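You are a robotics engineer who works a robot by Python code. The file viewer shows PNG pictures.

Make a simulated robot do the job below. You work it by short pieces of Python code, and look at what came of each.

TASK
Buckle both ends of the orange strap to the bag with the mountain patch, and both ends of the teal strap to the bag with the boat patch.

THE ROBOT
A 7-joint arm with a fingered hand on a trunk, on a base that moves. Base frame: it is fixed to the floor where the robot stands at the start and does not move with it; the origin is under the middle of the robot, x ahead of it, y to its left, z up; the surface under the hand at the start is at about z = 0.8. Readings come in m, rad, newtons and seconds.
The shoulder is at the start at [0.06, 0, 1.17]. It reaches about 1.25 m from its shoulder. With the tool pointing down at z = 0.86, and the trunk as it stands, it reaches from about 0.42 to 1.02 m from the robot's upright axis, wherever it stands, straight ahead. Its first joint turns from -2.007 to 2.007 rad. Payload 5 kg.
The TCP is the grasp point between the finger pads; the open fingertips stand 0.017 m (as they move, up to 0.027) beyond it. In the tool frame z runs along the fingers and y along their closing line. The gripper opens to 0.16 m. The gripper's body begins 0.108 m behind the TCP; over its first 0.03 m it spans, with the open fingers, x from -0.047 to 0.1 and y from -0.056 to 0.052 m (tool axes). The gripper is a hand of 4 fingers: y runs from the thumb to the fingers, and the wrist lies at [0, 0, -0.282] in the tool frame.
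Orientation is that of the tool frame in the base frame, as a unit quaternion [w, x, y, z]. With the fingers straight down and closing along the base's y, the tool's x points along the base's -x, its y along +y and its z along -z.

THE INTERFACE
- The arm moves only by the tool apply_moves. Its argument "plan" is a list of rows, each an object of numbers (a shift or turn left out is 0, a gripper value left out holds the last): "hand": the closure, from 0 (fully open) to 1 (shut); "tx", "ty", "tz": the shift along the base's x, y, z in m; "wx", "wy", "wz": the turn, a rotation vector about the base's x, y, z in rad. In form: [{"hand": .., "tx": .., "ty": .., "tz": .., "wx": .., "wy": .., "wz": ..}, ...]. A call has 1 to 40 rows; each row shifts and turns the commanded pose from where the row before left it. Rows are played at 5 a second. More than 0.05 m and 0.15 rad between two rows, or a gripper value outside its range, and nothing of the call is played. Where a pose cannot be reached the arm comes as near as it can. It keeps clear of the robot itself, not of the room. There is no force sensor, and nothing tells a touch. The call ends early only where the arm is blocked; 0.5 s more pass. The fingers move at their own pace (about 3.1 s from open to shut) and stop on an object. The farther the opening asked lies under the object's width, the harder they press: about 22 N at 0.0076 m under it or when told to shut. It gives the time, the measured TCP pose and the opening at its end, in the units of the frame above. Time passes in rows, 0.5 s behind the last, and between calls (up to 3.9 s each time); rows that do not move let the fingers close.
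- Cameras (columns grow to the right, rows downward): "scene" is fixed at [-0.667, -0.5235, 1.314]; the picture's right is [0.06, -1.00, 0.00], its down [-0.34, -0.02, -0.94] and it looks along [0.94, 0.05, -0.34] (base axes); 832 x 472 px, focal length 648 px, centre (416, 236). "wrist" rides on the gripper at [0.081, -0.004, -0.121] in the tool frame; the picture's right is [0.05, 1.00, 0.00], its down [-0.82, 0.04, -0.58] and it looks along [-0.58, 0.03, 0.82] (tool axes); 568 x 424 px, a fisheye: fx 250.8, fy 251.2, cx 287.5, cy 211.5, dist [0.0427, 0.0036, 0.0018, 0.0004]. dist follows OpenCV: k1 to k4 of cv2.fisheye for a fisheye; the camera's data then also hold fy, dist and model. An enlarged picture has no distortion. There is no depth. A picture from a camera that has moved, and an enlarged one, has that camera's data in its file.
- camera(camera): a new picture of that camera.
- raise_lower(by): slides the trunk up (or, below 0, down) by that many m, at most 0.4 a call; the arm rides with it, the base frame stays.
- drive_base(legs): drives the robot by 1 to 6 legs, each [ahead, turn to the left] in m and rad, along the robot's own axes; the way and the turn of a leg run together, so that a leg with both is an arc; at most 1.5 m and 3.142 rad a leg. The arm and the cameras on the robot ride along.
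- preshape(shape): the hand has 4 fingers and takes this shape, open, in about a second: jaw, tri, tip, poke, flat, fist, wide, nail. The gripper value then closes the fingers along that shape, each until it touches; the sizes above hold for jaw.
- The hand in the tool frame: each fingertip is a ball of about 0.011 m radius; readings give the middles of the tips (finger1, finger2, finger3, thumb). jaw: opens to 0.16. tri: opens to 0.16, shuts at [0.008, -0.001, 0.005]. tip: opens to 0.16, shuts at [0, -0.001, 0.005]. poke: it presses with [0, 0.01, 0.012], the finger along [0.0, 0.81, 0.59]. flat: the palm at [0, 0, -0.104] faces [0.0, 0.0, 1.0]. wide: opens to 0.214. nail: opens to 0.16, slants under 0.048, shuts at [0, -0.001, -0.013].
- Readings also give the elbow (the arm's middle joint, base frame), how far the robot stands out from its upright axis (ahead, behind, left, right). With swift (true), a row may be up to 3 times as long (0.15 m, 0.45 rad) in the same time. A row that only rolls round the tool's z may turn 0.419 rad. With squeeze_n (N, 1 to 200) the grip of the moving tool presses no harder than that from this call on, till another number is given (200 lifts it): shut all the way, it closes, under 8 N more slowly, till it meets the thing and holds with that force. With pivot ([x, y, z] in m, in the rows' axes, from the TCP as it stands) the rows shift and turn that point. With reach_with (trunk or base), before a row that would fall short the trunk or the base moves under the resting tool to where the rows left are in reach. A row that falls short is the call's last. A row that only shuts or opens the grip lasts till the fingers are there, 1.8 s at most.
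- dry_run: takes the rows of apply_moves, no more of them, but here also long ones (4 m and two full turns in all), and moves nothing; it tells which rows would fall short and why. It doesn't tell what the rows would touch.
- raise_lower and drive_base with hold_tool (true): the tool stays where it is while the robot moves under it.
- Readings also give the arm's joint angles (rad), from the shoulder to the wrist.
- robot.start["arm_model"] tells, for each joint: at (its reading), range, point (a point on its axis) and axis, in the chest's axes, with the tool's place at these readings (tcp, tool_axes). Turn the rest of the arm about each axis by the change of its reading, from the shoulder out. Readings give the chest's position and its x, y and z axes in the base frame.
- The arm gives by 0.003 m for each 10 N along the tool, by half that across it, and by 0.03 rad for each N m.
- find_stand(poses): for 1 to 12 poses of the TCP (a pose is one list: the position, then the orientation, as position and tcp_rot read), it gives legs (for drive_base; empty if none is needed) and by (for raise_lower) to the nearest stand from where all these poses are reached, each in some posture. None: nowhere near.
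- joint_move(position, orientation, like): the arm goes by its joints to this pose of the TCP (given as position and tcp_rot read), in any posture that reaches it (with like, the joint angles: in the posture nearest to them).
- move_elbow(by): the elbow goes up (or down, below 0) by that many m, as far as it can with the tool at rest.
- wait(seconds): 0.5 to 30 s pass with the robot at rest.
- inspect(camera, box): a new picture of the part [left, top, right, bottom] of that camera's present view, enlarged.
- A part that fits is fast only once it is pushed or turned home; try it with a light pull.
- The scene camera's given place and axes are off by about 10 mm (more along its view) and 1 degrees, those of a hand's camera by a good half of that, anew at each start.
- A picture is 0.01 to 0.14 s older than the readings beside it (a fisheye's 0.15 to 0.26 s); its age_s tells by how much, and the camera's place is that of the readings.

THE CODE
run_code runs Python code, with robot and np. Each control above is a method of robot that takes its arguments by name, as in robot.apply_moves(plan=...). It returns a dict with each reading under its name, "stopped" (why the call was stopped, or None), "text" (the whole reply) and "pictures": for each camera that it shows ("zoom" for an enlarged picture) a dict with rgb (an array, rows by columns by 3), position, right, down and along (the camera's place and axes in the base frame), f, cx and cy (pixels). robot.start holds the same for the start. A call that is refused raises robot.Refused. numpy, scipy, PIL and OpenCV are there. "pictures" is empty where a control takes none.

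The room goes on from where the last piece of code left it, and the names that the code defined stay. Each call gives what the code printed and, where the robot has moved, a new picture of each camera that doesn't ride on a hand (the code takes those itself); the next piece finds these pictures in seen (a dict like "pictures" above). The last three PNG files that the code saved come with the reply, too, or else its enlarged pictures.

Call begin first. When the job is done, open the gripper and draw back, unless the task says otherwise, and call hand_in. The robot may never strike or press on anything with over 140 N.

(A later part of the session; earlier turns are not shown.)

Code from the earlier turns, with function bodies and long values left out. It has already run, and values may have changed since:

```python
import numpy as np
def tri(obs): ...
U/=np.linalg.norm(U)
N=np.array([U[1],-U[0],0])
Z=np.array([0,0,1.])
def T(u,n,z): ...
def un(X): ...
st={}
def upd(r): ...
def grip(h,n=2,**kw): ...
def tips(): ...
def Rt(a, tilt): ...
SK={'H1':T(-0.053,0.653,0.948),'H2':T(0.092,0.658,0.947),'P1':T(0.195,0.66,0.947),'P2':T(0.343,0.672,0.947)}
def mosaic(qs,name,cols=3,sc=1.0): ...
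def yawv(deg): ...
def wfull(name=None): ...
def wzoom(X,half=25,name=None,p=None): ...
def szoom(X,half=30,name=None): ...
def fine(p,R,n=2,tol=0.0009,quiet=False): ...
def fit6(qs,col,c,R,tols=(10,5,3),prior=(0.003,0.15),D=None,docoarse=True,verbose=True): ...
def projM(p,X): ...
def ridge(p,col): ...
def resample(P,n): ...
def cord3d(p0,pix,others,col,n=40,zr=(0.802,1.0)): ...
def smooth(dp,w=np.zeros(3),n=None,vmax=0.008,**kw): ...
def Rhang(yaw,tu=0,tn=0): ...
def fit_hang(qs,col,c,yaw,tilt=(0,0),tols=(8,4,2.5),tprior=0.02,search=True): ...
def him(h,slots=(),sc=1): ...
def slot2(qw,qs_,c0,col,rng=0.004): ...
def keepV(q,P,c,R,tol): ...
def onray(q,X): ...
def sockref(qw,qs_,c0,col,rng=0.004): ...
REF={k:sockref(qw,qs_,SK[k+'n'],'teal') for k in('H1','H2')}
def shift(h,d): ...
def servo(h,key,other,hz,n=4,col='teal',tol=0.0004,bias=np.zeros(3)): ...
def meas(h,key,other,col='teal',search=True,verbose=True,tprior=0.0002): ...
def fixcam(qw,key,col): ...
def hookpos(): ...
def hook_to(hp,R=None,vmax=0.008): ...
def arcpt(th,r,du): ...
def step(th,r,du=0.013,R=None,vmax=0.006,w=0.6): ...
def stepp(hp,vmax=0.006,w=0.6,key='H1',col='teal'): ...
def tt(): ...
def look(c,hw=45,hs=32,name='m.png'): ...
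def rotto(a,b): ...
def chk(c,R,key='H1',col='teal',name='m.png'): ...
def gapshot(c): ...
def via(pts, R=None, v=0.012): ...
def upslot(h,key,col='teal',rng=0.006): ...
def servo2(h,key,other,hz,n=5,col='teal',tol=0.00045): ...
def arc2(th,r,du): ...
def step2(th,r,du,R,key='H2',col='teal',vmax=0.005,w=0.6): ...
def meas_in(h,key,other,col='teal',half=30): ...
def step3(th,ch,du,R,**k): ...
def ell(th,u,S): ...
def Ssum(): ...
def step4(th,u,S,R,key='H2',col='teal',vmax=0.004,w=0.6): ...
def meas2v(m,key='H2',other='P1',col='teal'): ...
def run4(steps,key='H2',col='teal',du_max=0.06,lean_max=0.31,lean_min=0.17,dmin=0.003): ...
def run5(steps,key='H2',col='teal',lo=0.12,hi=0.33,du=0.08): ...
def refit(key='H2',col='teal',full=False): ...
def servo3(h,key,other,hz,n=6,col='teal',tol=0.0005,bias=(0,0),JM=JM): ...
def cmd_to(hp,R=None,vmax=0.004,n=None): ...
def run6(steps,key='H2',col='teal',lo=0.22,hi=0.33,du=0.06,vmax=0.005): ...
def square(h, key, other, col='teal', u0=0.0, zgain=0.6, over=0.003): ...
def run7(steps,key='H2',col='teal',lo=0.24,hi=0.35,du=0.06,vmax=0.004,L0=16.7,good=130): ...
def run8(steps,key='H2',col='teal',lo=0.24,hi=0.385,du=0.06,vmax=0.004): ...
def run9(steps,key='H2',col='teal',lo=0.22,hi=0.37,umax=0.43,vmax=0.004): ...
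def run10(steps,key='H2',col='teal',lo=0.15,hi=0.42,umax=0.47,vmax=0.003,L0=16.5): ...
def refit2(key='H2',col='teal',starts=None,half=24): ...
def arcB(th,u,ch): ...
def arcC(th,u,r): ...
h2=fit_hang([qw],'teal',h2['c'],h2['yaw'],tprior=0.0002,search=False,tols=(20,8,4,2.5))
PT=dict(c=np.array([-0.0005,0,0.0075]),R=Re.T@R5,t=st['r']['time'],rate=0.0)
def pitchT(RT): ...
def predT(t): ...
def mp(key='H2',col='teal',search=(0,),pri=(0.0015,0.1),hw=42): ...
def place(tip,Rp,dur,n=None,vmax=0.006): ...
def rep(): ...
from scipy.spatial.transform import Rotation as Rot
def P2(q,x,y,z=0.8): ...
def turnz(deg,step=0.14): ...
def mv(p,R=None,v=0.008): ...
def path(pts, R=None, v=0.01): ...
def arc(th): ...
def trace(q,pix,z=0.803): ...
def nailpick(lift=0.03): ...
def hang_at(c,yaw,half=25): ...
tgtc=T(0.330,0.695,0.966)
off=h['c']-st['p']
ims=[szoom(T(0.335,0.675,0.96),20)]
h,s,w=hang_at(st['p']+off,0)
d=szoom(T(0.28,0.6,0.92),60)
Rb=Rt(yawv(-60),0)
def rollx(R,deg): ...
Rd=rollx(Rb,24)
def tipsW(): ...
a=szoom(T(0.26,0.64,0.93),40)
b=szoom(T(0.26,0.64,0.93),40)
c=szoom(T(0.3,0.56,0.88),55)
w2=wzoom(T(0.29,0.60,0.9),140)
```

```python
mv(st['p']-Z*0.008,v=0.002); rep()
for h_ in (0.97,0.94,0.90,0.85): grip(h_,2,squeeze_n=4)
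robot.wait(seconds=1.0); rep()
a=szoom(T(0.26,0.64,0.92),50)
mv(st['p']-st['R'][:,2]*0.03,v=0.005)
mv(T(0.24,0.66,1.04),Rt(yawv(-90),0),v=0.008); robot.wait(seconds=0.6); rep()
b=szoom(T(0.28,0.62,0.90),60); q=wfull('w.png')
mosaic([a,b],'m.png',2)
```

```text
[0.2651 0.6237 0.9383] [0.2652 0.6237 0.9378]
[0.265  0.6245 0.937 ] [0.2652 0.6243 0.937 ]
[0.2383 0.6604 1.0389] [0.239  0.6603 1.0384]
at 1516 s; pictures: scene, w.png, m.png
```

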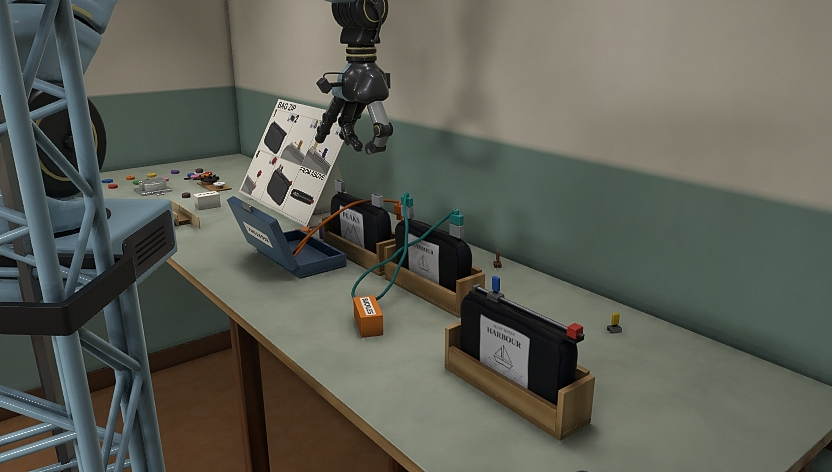

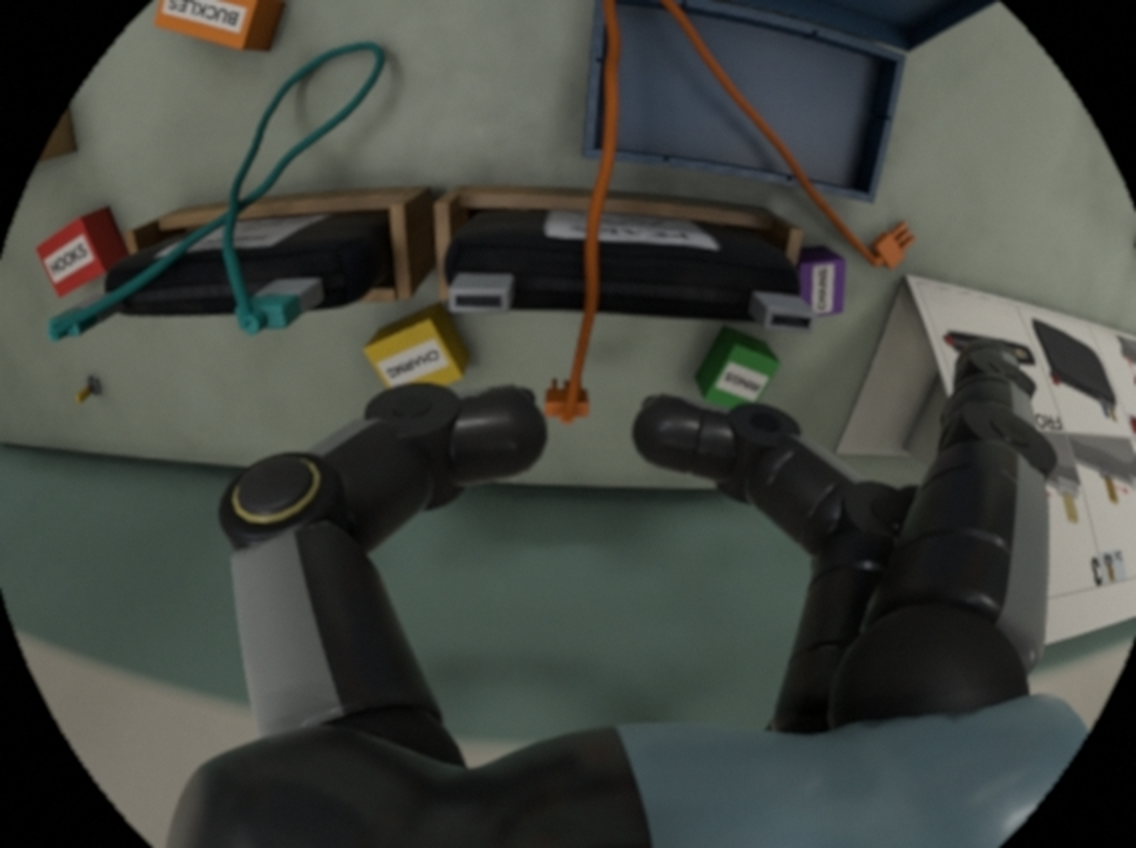

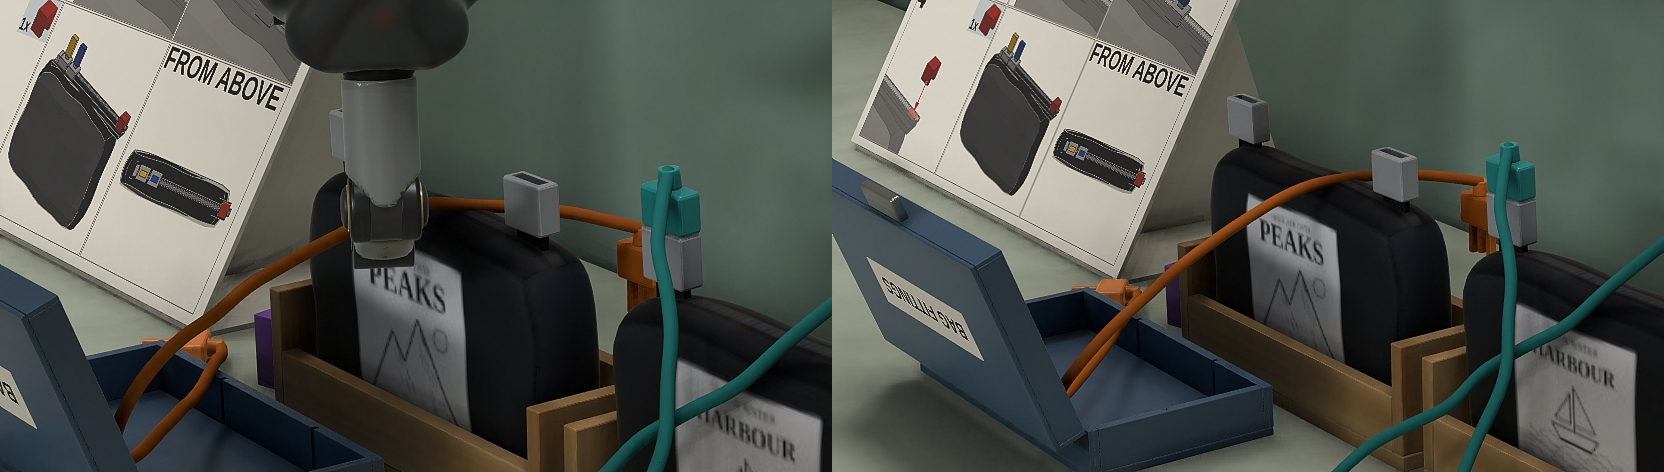

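```python
X=tri([(q,568/2,416/2),(b,1482-832,184)]); X=X[0] if isinstance(X,tuple) else X
print(np.round(un(X),4))
upd(robot.preshape(shape='tip')); grip(0.70,3,squeeze_n=7)
R270=Rt(yawv(-90),0)
mv(X*[1,1,0]+Z*0.99,R270,v=0.008); robot.wait(seconds=0.6); rep()
h,s,w=hang_at(X-Z*0.0165,0,20)
mosaic(him(h) if isinstance(him(h),list) else [him(h)],'m.png',2)
```

```text
[0.2369 0.7467 0.9161]
[0.2392 0.7473 0.9898] [0.2388 0.7469 0.9897]
plug [0.2373 0.7467 0.9012] yaw -3.1 tilt [ 0.01 -0.03]
at 1525 s; pictures: scene, m.png
```

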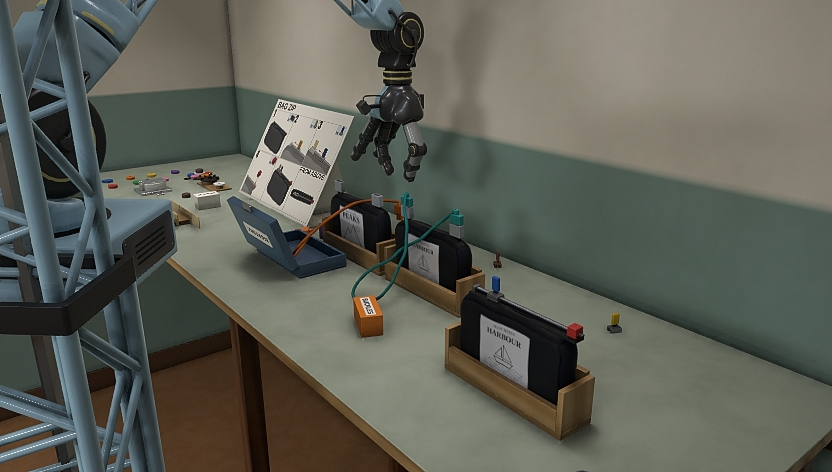

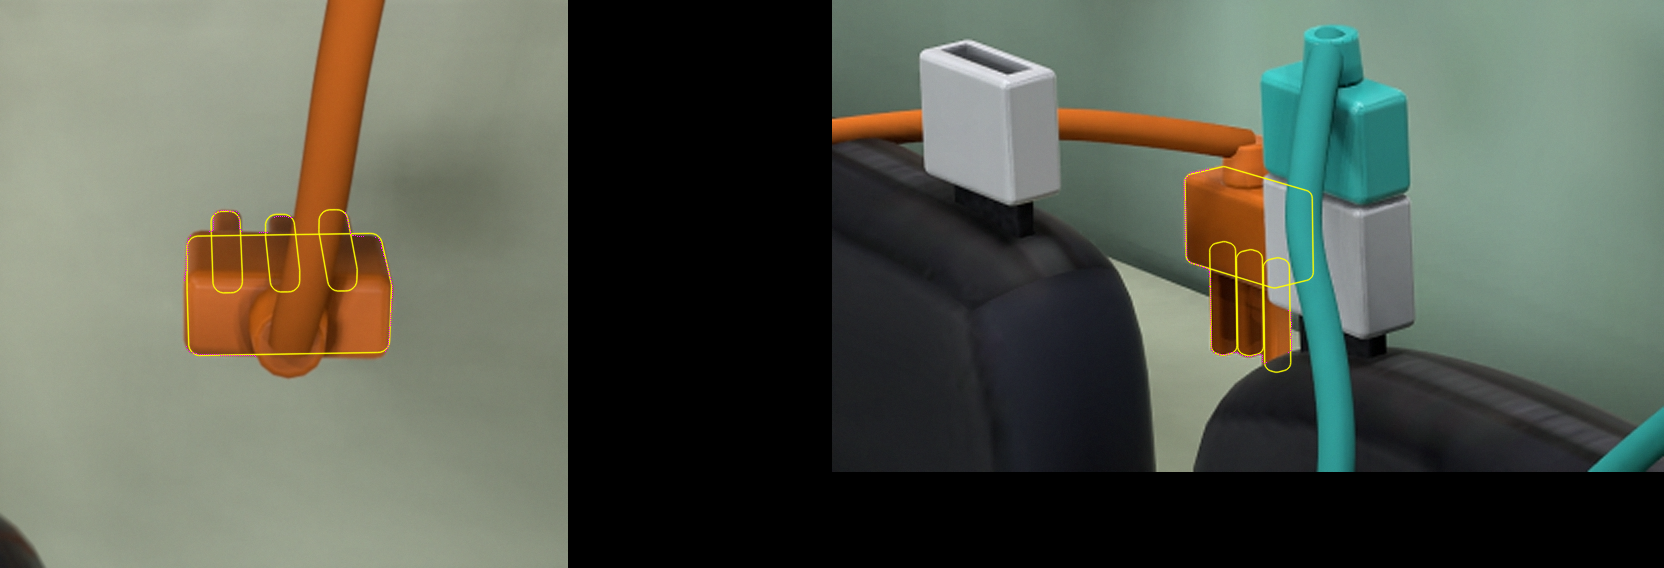

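```python
Rg=Rt(yawv(-90+h['yaw']),0)
def gpos(c,Rg): return c-Rg@np.array([0,-0.0009,0.0068])
mv(gpos(h['c'],Rg)+Z*0.03,Rg,v=0.006); robot.wait(seconds=0.5); rep()
h,s,w=hang_at(h['c'],h['yaw'],20); i1=him(h)
Rg=Rt(yawv(-90+h['yaw']),0)
mv(gpos(h['c'],Rg),Rg,v=0.004); robot.wait(seconds=0.3)
fine(gpos(h['c'],Rg),Rg); rep()
s=szoom(h['c'],20); w=wzoom(h['c'],45)
h2=fit_hang([w,s],'orange',h['c'],h['yaw']); print(np.round(un(h2['c']),4),h2['yaw'], 'tool',np.round(st['R'].T@(h2['c']-st['p']),4))
mosaic(list(i1)+list(him(h2)),'m.png',2); print(np.round(tips(),4))
```

```text
[0.2394 0.7456 0.9387] [0.2387 0.746  0.9381]
plug [0.2375 0.7476 0.9012] yaw -0.4 tilt [ 0.07 -0.04]
Traceback (most recent call last):
  File "code208", line 6, in <module>
    mv(gpos(h['c'],Rg),Rg,v=0.004); robot.wait(seconds=0.3)
                                    ~~~~~~~~~~^^^^^^^^^^^^^
Refused: 0.3 is not a number from 0.5 to 30
at 1532 s; pictures: scene, 2155_zoom.png, 2157_zoom.png
```

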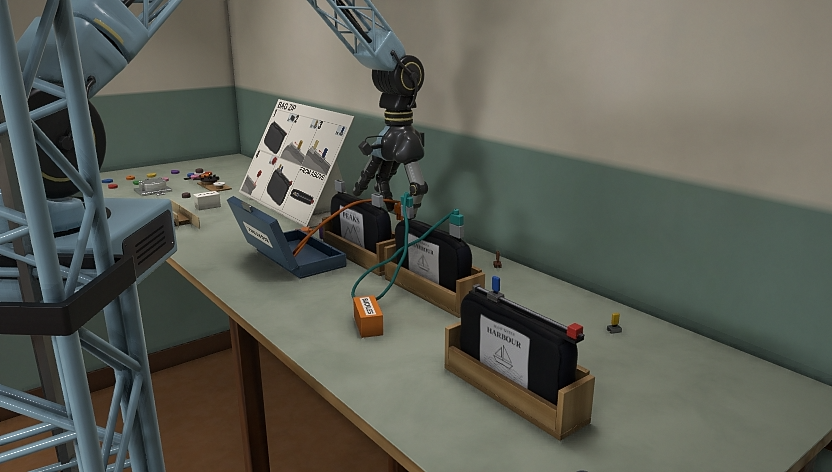

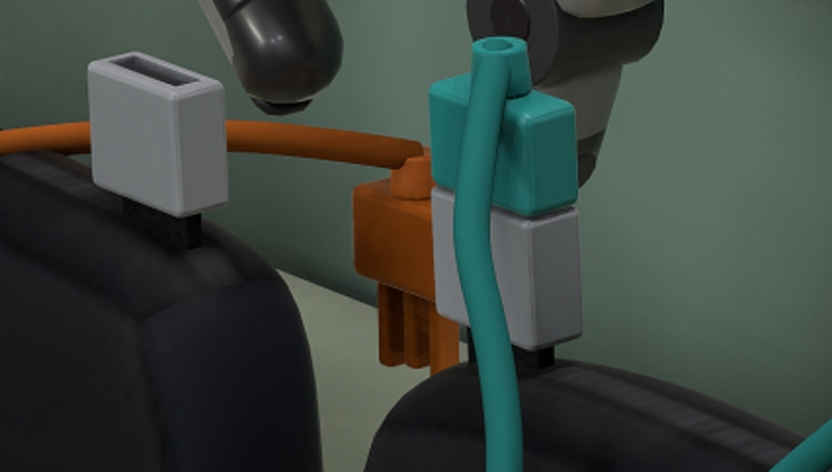

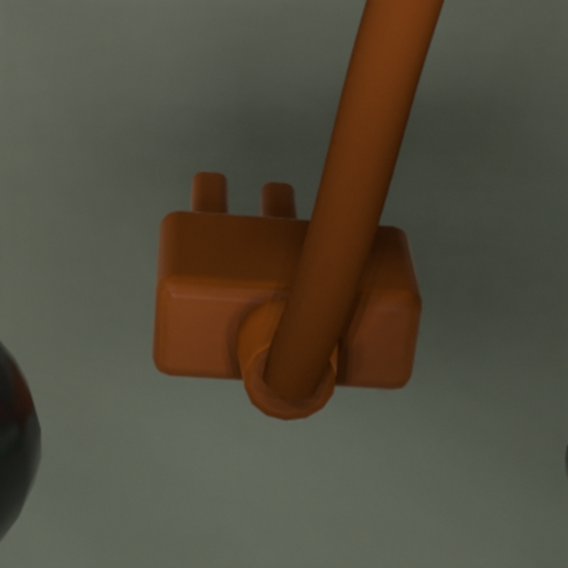

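```python
robot.wait(seconds=0.5)
fine(gpos(h['c'],Rg),Rg); rep()
s=szoom(h['c'],20); w=wzoom(h['c'],45)
h2=fit_hang([w,s],'orange',h['c'],h['yaw']); print(np.round(un(h2['c']),4),h2['yaw'], 'tool',np.round(st['R'].T@(h2['c']-st['p']),4))
mosaic(list(him(h2)),'m.png',2); print(np.round(tips(),4))
```

```text
fine: left [0.3412 0.3682 0.1257] [-0.1902 -0.1235 -0.0704]
[0.2378 0.7472 0.9084] [0.2381 0.7473 0.9079]
[0.2365 0.7458 0.9014] -1.2996632756867965 tool [ 0.0013 -0.0014  0.007 ]
[[ 0.0303  0.1219 -0.0135]
 [-0.0005  0.0342  0.0061]
 [-0.0305  0.122  -0.0116]
 [ 0.0006 -0.0373  0.0036]]
at 1536 s; pictures: scene, m.png
```

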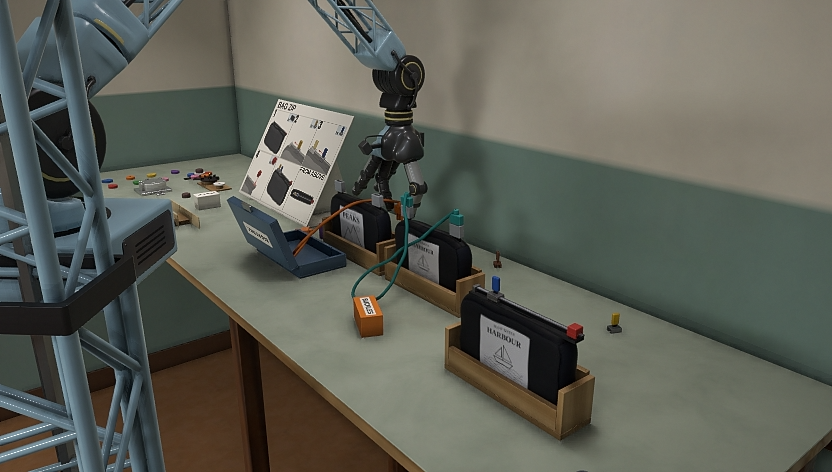

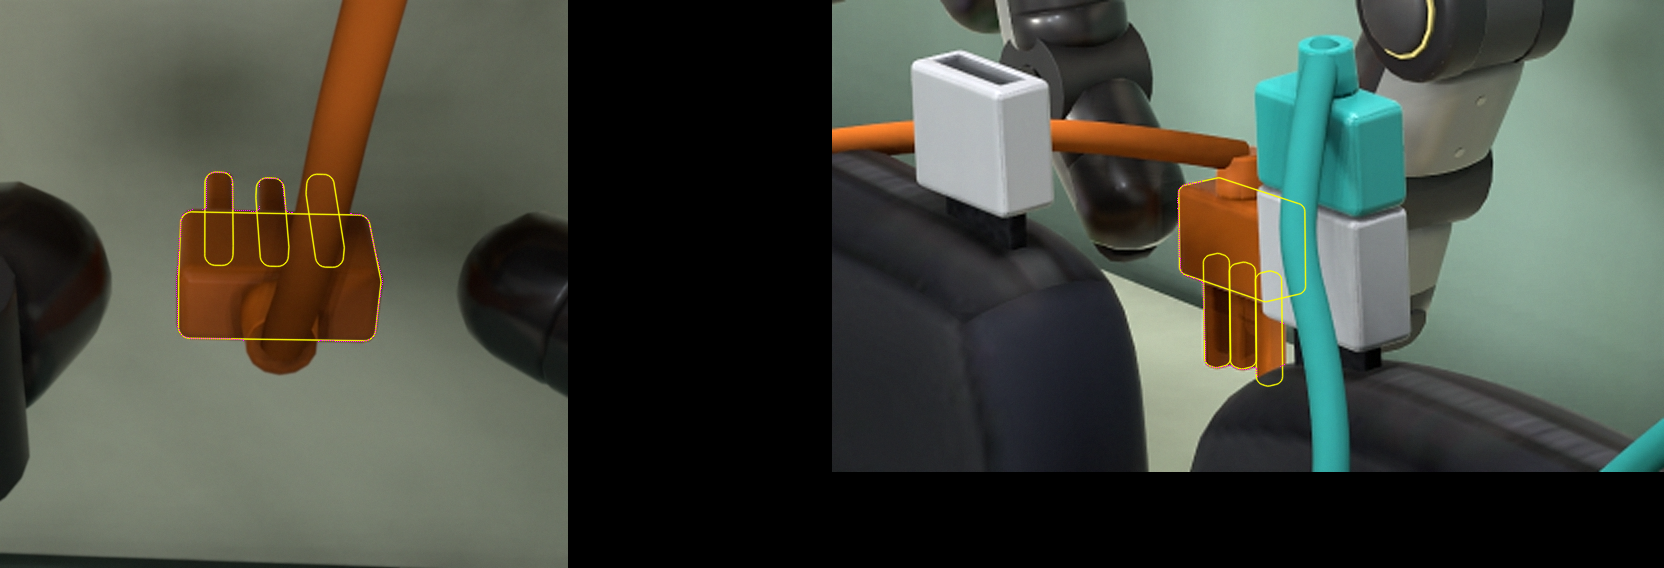

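```python
fine(st['p']+st['R'][:,0]*0.0007,Rg,tol=0.0005); rep()
for h_ in (0.73,0.76,0.79,0.82): grip(h_,2,squeeze_n=7)
grip(0.9,2,squeeze_n=7); rep(); print(st['r']['gripper_width'],np.round(tips()[[1,3]],4).tolist())
w0=wzoom(h2['c'],45)
grip(1.0,3,squeeze_n=20); rep(); print(st['r']['gripper_width'],np.round(tips(),4).tolist())
s=szoom(h2['c'],20); w=wzoom(h2['c'],45)
r6=fit6([w,s],'orange',h2['c'],h2['R'])
print(type(r6), r6.keys() if isinstance(r6,dict) else len(r6))
mosaic([w0,w,s],'m.png',3)
```

```text
fine: left [ 0.0897 -0.4311  2.4819] [ 0.2501 -0.1649 -0.0662]
[0.2376 0.7471 0.9055] [0.2377 0.7469 0.9059]
[0.2376 0.7471 0.9055] [0.2377 0.7469 0.9059]
0.0232 [[0.0004, 0.0215, 0.0057], [-0.0002, -0.0241, 0.004]]
[0.2376 0.7471 0.9055] [0.2377 0.7469 0.9059]
0.0229 [[0.0298, 0.0976, 0.0031], [0.0004, 0.0215, 0.0057], [-0.0302, 0.0962, 0.0041], [0.0, -0.0235, 0.0032]]
fit6 n [230, 144] mad 0.46
<class 'tuple'> 3
at 1546 s; pictures: scene
```

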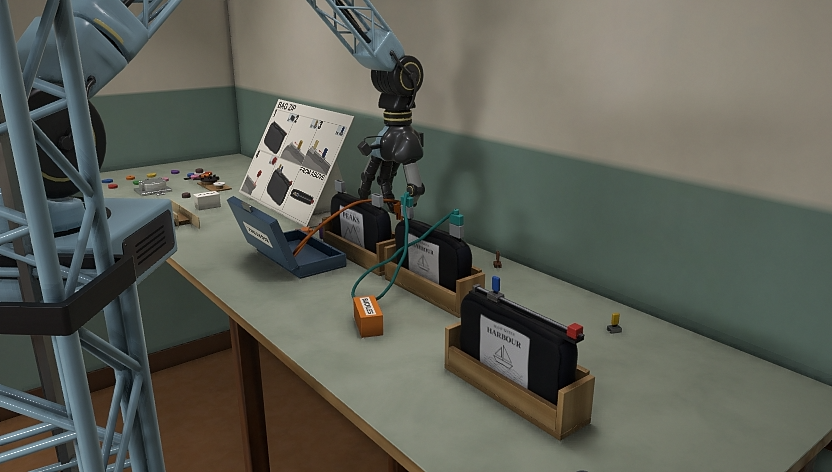

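```python
c6,R6=r6[0],r6[1]
print(np.round(st['R'].T@(c6-st['p']),4)); print(np.round(st['R'].T@R6,3))
mosaic([w,s,w0],'m.png',2)
```

```text
[0.0014 0.0006 0.0033]
[[ 0.015 -0.009 -1.   ]
 [-0.055  0.998 -0.01 ]
 [ 0.998  0.055  0.014]]
at 1546 s; pictures: m.png
```

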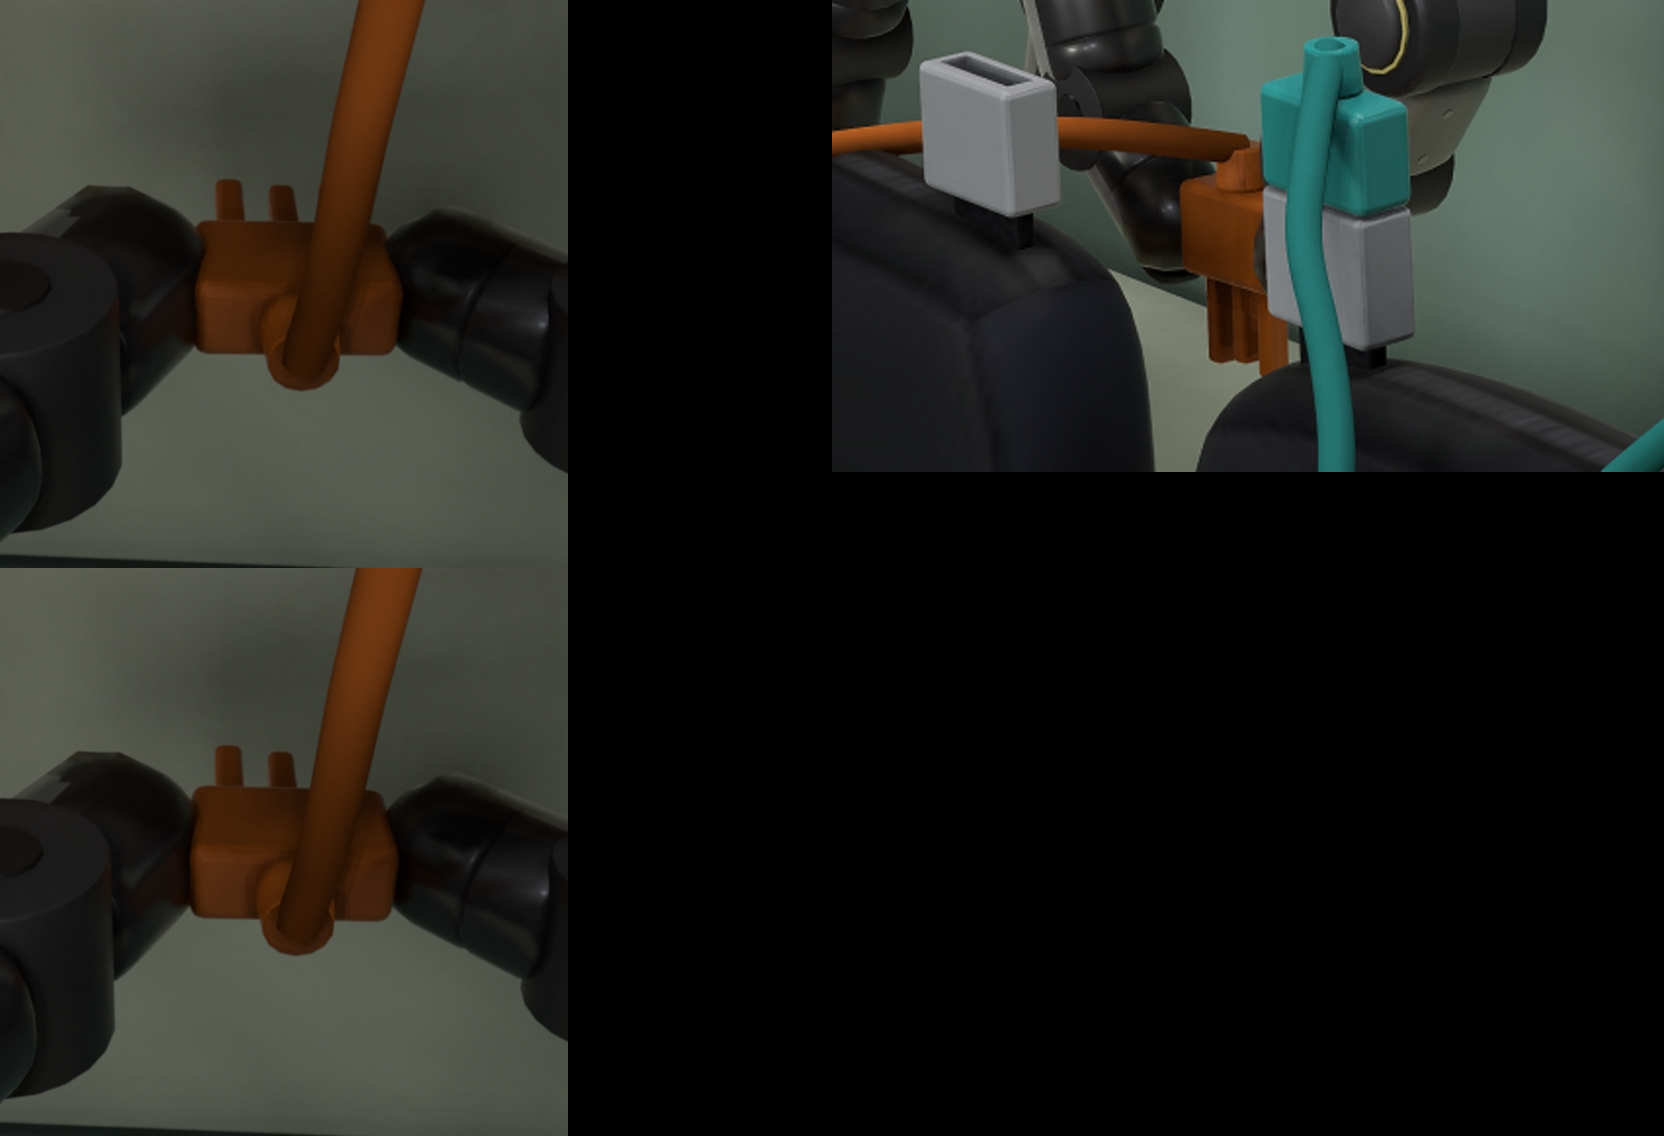

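```python
grip(0.86,2,squeeze_n=4); grip(0.80,2); grip(0.76,2); robot.wait(seconds=1.0); rep()
s=szoom(h2['c'],20); w=wzoom(h2['c'],45)
h3=fit_hang([w,s],'orange',h2['c'],h2['yaw']); print(np.round(un(h3['c']),4),h3['yaw'], 'tool',np.round(st['R'].T@(h3['c']-st['p']),4))
d=st['R'].T@(h3['c']-st['p'])-np.array([0.0003,-0.001,0.0068])
smooth(st['R']@d,n=3); robot.wait(seconds=0.6); rep()
s=szoom(h2['c'],20); w=wzoom(h2['c'],45)
h3=fit_hang([w,s],'orange',h3['c'],h3['yaw']); print(np.round(un(h3['c']),4),h3['yaw'], 'tool',np.round(st['R'].T@(h3['c']-st['p']),4))
mosaic(list(him(h3)),'m.png',2)
```

```text
[0.2376 0.7471 0.9055] [0.2377 0.7469 0.9059]
[0.2375 0.7457 0.9014] -0.025521310131401045 tool [ 0.0014 -0.0001  0.0041]
[0.2381 0.7443 0.9112] [0.238  0.7451 0.9107]
[0.2371 0.7455 0.9037] -0.22656998215063867 tool [-0.0011 -0.001   0.0075]
at 1552 s; pictures: scene, m.png
```

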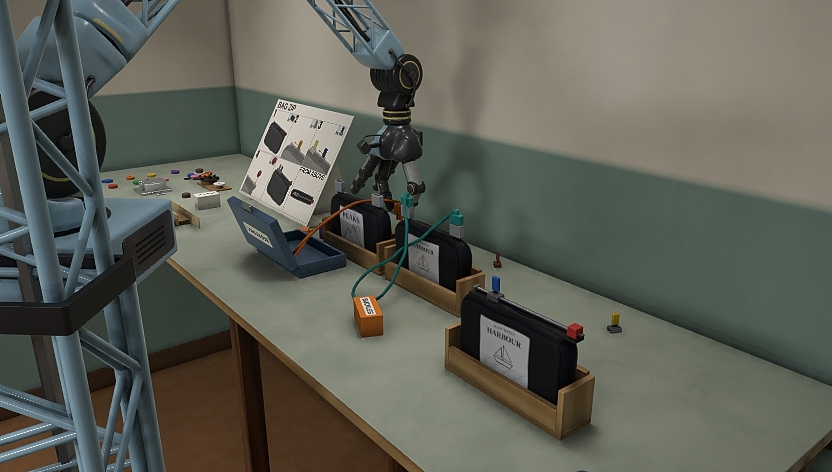

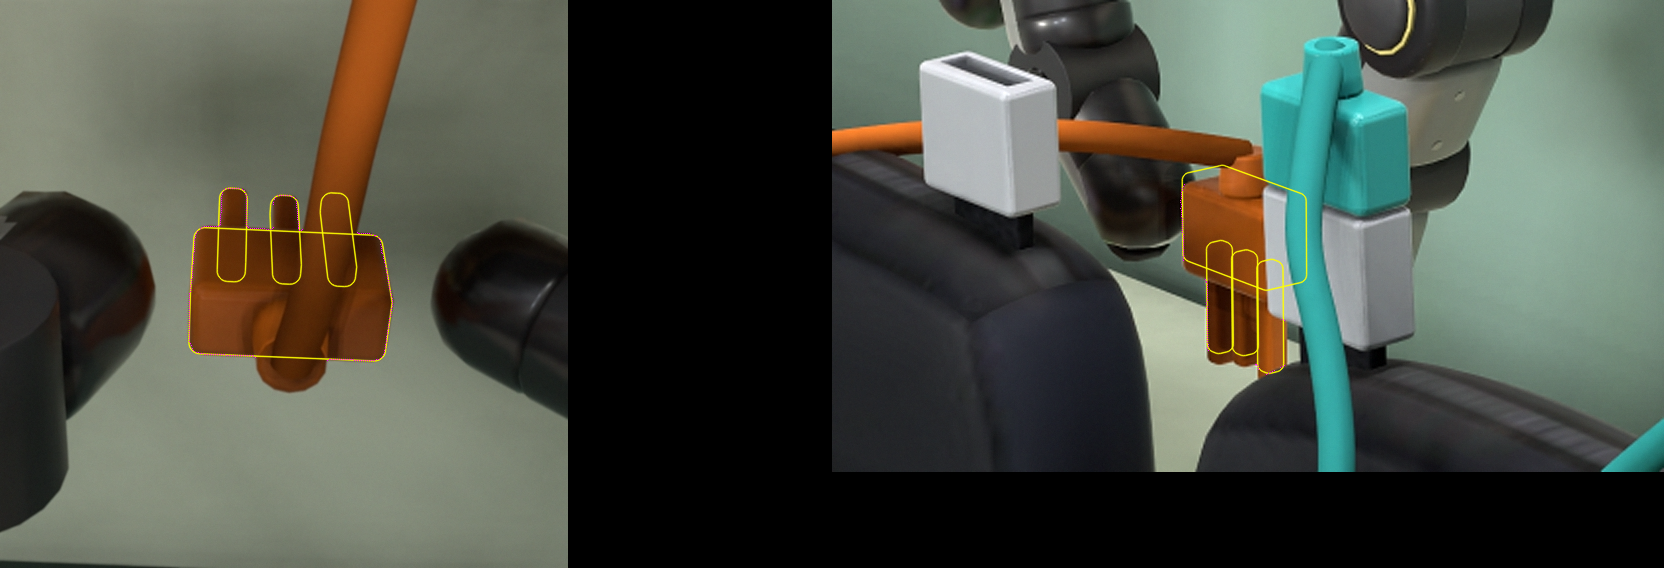

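```python
def creep(p,tol=0.0007,n=8,gain=0.6):
    for i in range(n):
        e=p-st['p']
        if np.abs(np.array(un(e))).max()<tol: break
        smooth(e*gain,n=2); robot.wait(seconds=0.5); upd(robot.wait(seconds=0.5))
        print(np.round(1000*np.array(un(p-st['p'])),1),end=' ')
    print()
creep(T(0.238,0.7462,0.9082))
s=szoom(h2['c'],20); w=wzoom(h2['c'],45)
h3=fit_hang([w,s],'orange',T(0.2372,0.746,0.9014),0,search=False); print(np.round(un(h3['c']),4),h3['yaw'], 'tool',np.round(st['R'].T@(h3['c']-st['p']),4))
mosaic(list(him(h3)),'m.png',2)
```

```text
[-0.8  0.2 -1.2] [-1.  -1.   0.8] [-0.3  0.6  0.8] [-0.3  0.6  0.8] [ 0.3 -1.9 -0.6] [ 1.2 -0.9  0.3] [-0.3  0.3  0. ] 
[0.2381 0.7465 0.9013] -2.1969325133257227 tool [-0.0006 -0.0002  0.0069]
at 1563 s; pictures: scene, m.png
```

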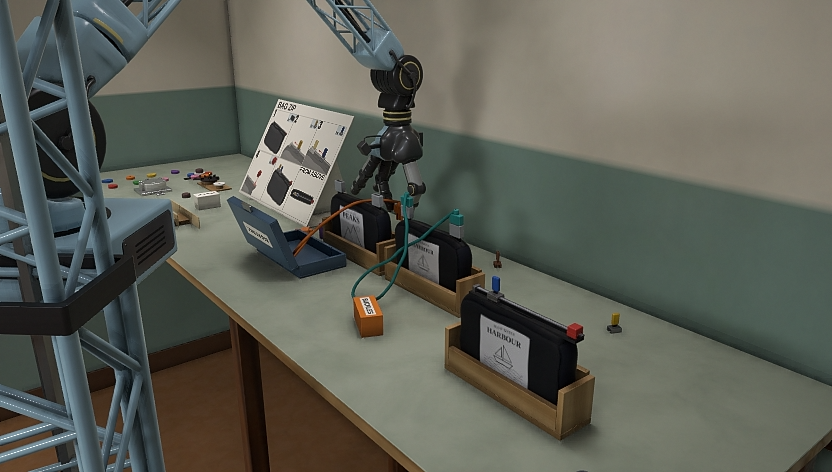

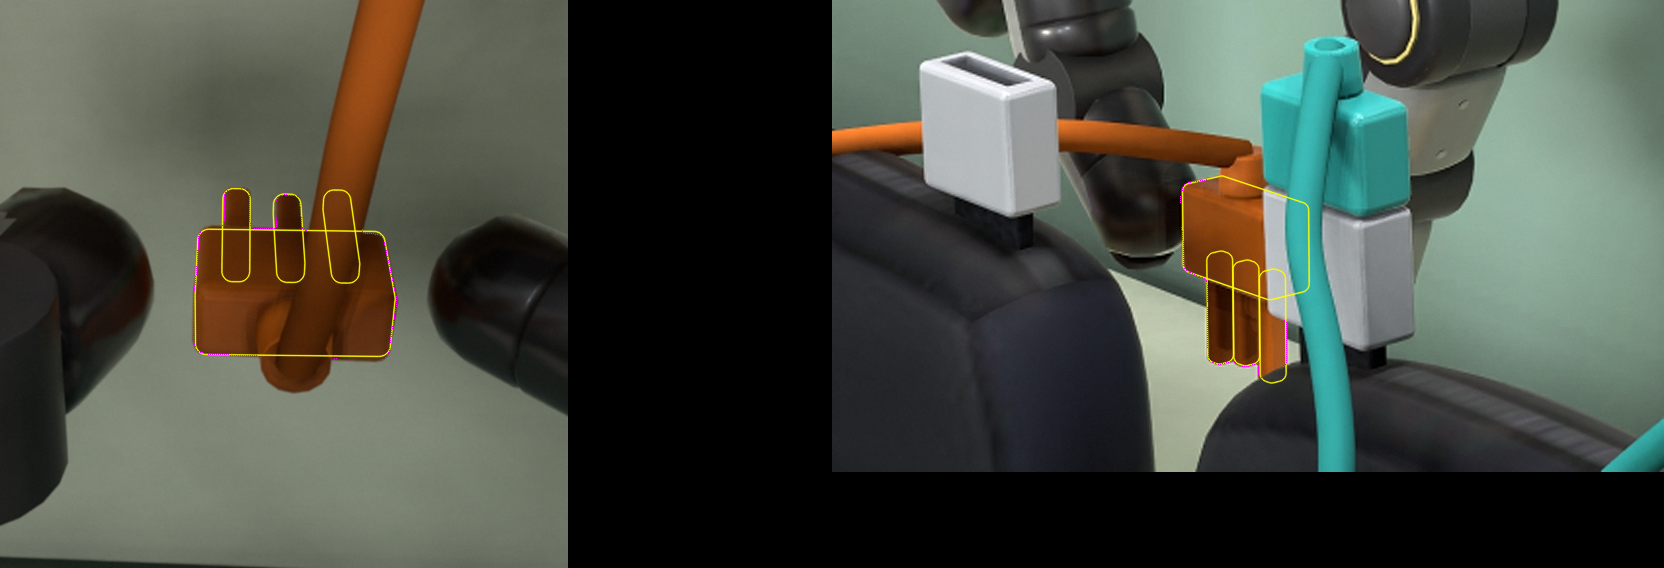

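```python
for h_ in (0.79,0.82): grip(h_,2,squeeze_n=7)
grip(0.9,2,squeeze_n=7)
grip(1.0,3,squeeze_n=20); rep(); print(st['r']['gripper_width'],np.round(tips()[[1,3]],4).tolist())
s=szoom(h3['c'],20); w=wzoom(h3['c'],45)
r6=fit6([w,s],'orange',h3['c'],h3['R']); c6,R6=r6[0],r6[1]
PT.update(c=st['R'].T@(c6-st['p']),R=st['R'].T@R6,t=st['r']['time'],rate=0.0); print(np.round(PT['c'],4)); print(np.round(PT['R'],3))
REF['P2']=SK['P2'].copy()
path([st['p']+Z*0.05,T(0.25,0.73,1.0),T(0.30,0.70,1.015),T(0.338,0.68,1.012)],R270,v=0.006); robot.wait(seconds=0.6); rep()
r_=mp('P2','orange'); 
o=sockref(r_['qs'][0],r_['qs'][1],REF['P2'],'orange'); print(np.round(un(o),4),np.round(un(REF['P2']),4))
b=szoom(T(0.36,0.58,0.90),65)
mosaic(list(r_['ims'])+[b],'m.png',2)
```

```text
[0.2383 0.7459 0.9081] [0.2379 0.7457 0.908 ]
0.025 [[0.0, 0.0207, 0.0051], [-0.0006, -0.0233, 0.0034]]
fit6 n [210, 166] mad 0.66
[-0.0007  0.0003  0.0058]
[[ 0.019  0.014 -1.   ]
 [-0.043  0.999  0.013]
 [ 0.999  0.042  0.02 ]]
[0.3384 0.6805 1.0127] [0.3384 0.6804 1.0122]
t 1576.5 tip [ 0.4 21.5 20.7] lean n 1.4 u 2.4 yaw -0.8 | tool c [-0.9  0.9  6.6] pitch 1.3 rate 0.02
[0.3389 0.6588 0.9583] [0.3378 0.6592 0.959 ]
at 1578 s; pictures: scene, m.png
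```

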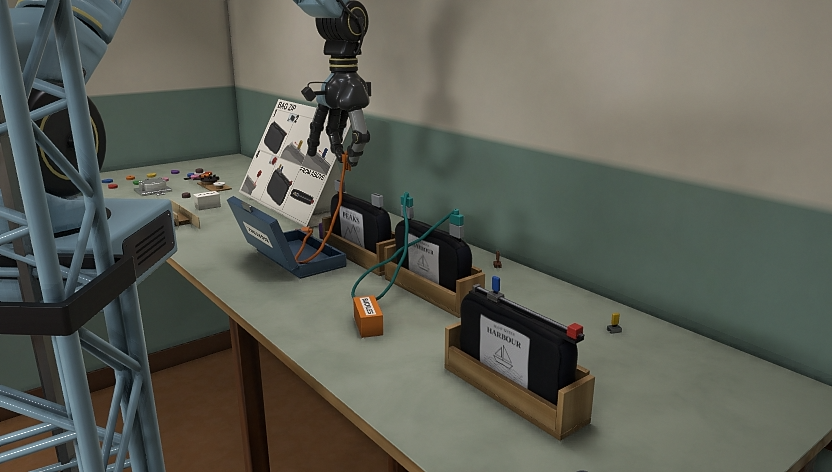

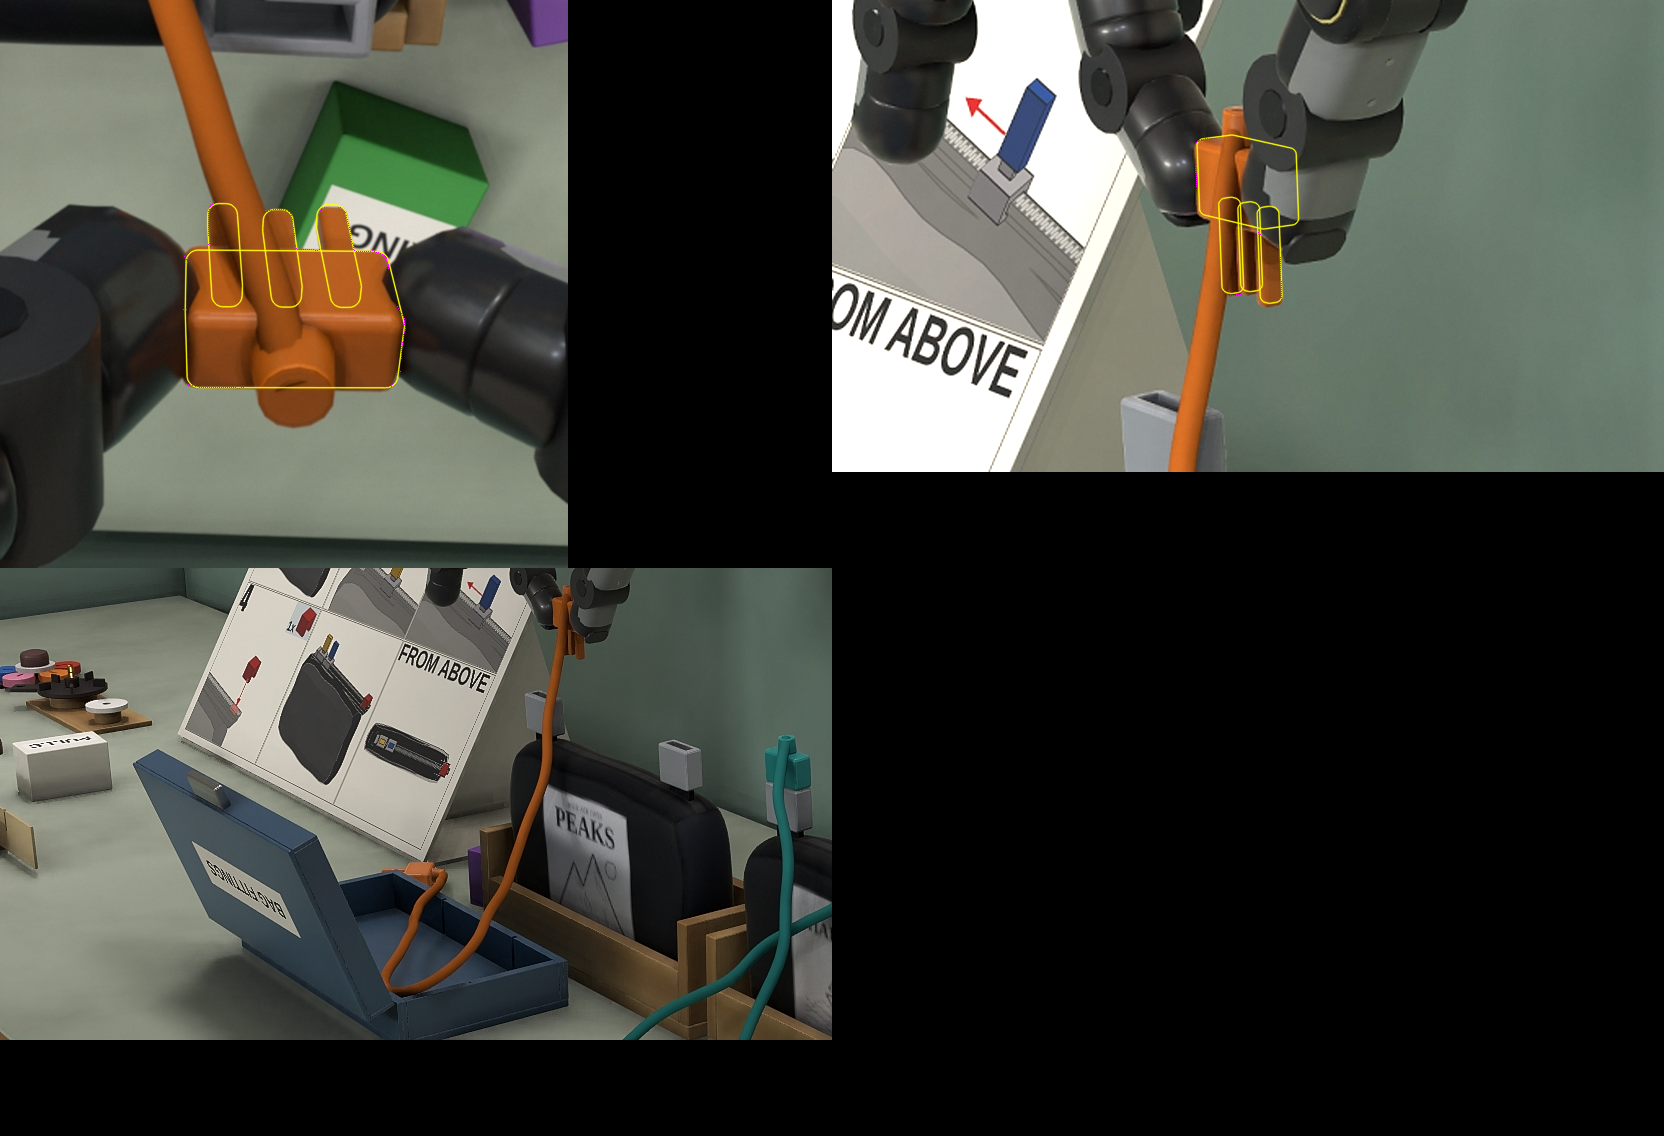

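```python
REF['P2']=np.array(o); PT['rate']=0
RpP=Rhang(0,0,0)
place(REF['P2']+np.array([0,0,0.012]),RpP,2.0,vmax=0.004)
place(REF['P2']+np.array([0,0,0.004]),RpP,1.0,vmax=0.003)
robot.wait(seconds=0.6)
r_=mp('P2','orange'); PT['rate']=0
o=sockref(r_['qs'][0],r_['qs'][1],REF['P2'],'orange'); print(np.round(np.array(un(o))-np.array(un(REF['P2'])),4))
mosaic(r_['ims'],'m.png',2)
```

```text
t 1581.1 tip [ 0.4 -0.2  4.2] lean n -0.4 u -0.4 yaw 0.1 | tool c [-1.3  0.9  7.4] pitch 0.9 rate -0.07
[-0.0002 -0.0002  0.0002]
at 1582 s; pictures: scene, m.png
```

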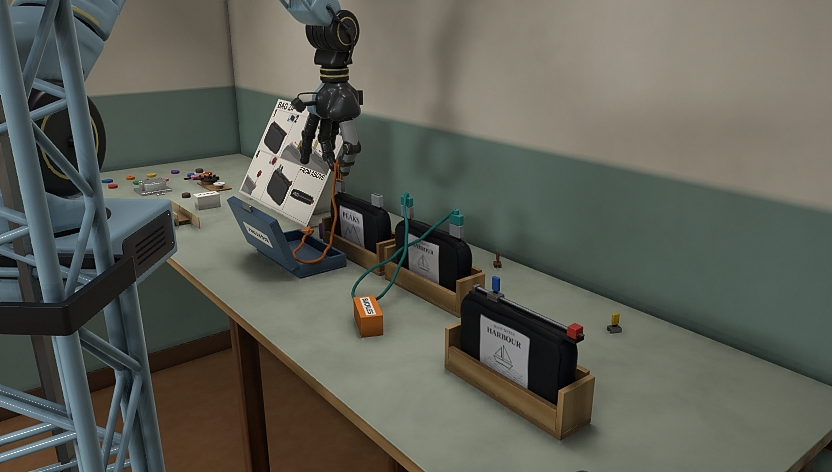

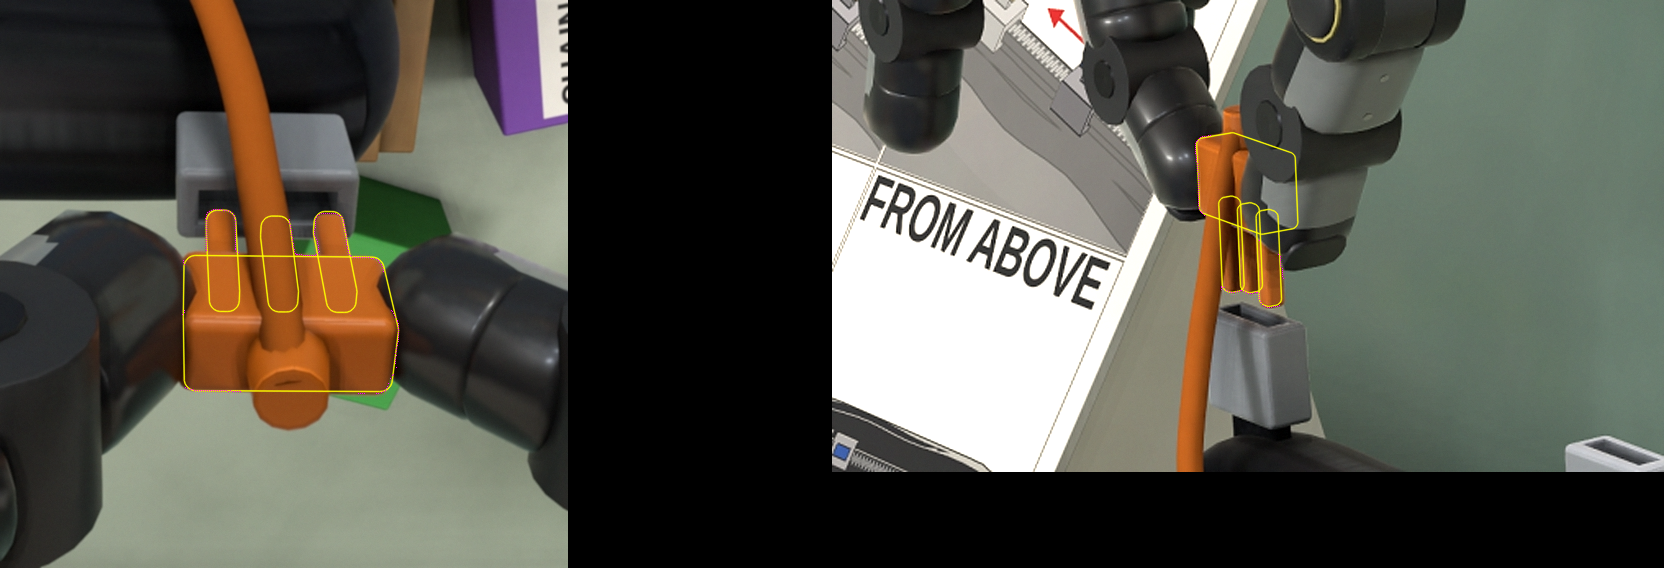

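```python
REF['P2']=np.array(o)
smooth(-Z*0.0032-U*0.0005,n=3); robot.wait(seconds=0.6)
r_=mp('P2','orange'); PT['rate']=0; print(np.round(un(st['p']),4))
mosaic(r_['ims'],'m.png',2)
```

```text
t 1582.6 tip [-1.  -0.1  0.8] lean n -0.5 u -0.5 yaw 0.5 | tool c [-1.2  0.4  6.2] pitch 0.8 rate -0.09
[0.3369 0.6569 0.9918]
at 1583 s; pictures: scene, m.png
```

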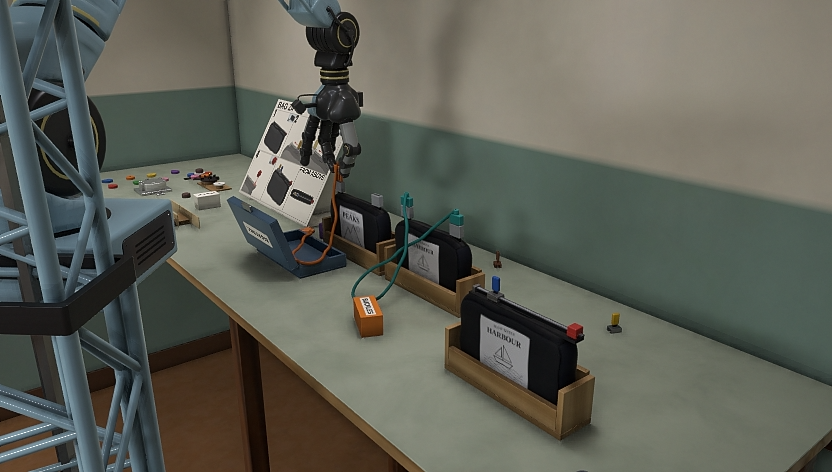

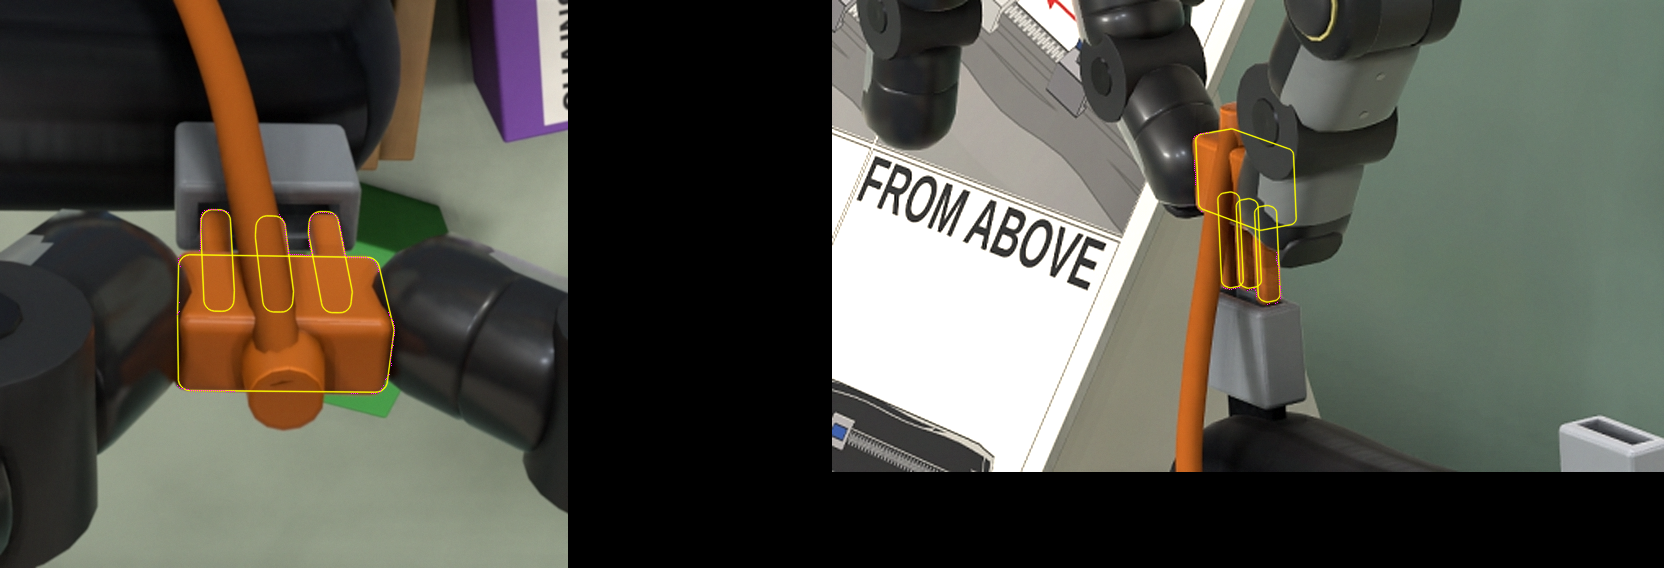

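```python
smooth(-Z*0.0037,n=4); robot.wait(seconds=0.6)
r_=mp('P2','orange'); PT['rate']=0; print(np.round(un(st['p']),4))
mosaic(r_['ims'],'m.png',2)
```

```text
t 1584.4 tip [-0.1  0.4 -0.6] lean n -2.1 u -1.1 yaw 0.3 | tool c [ 0.5 -0.1  4.3] pitch -0.7 rate -0.85
[0.3381 0.6584 0.9885]
at 1585 s; pictures: scene, m.png
```

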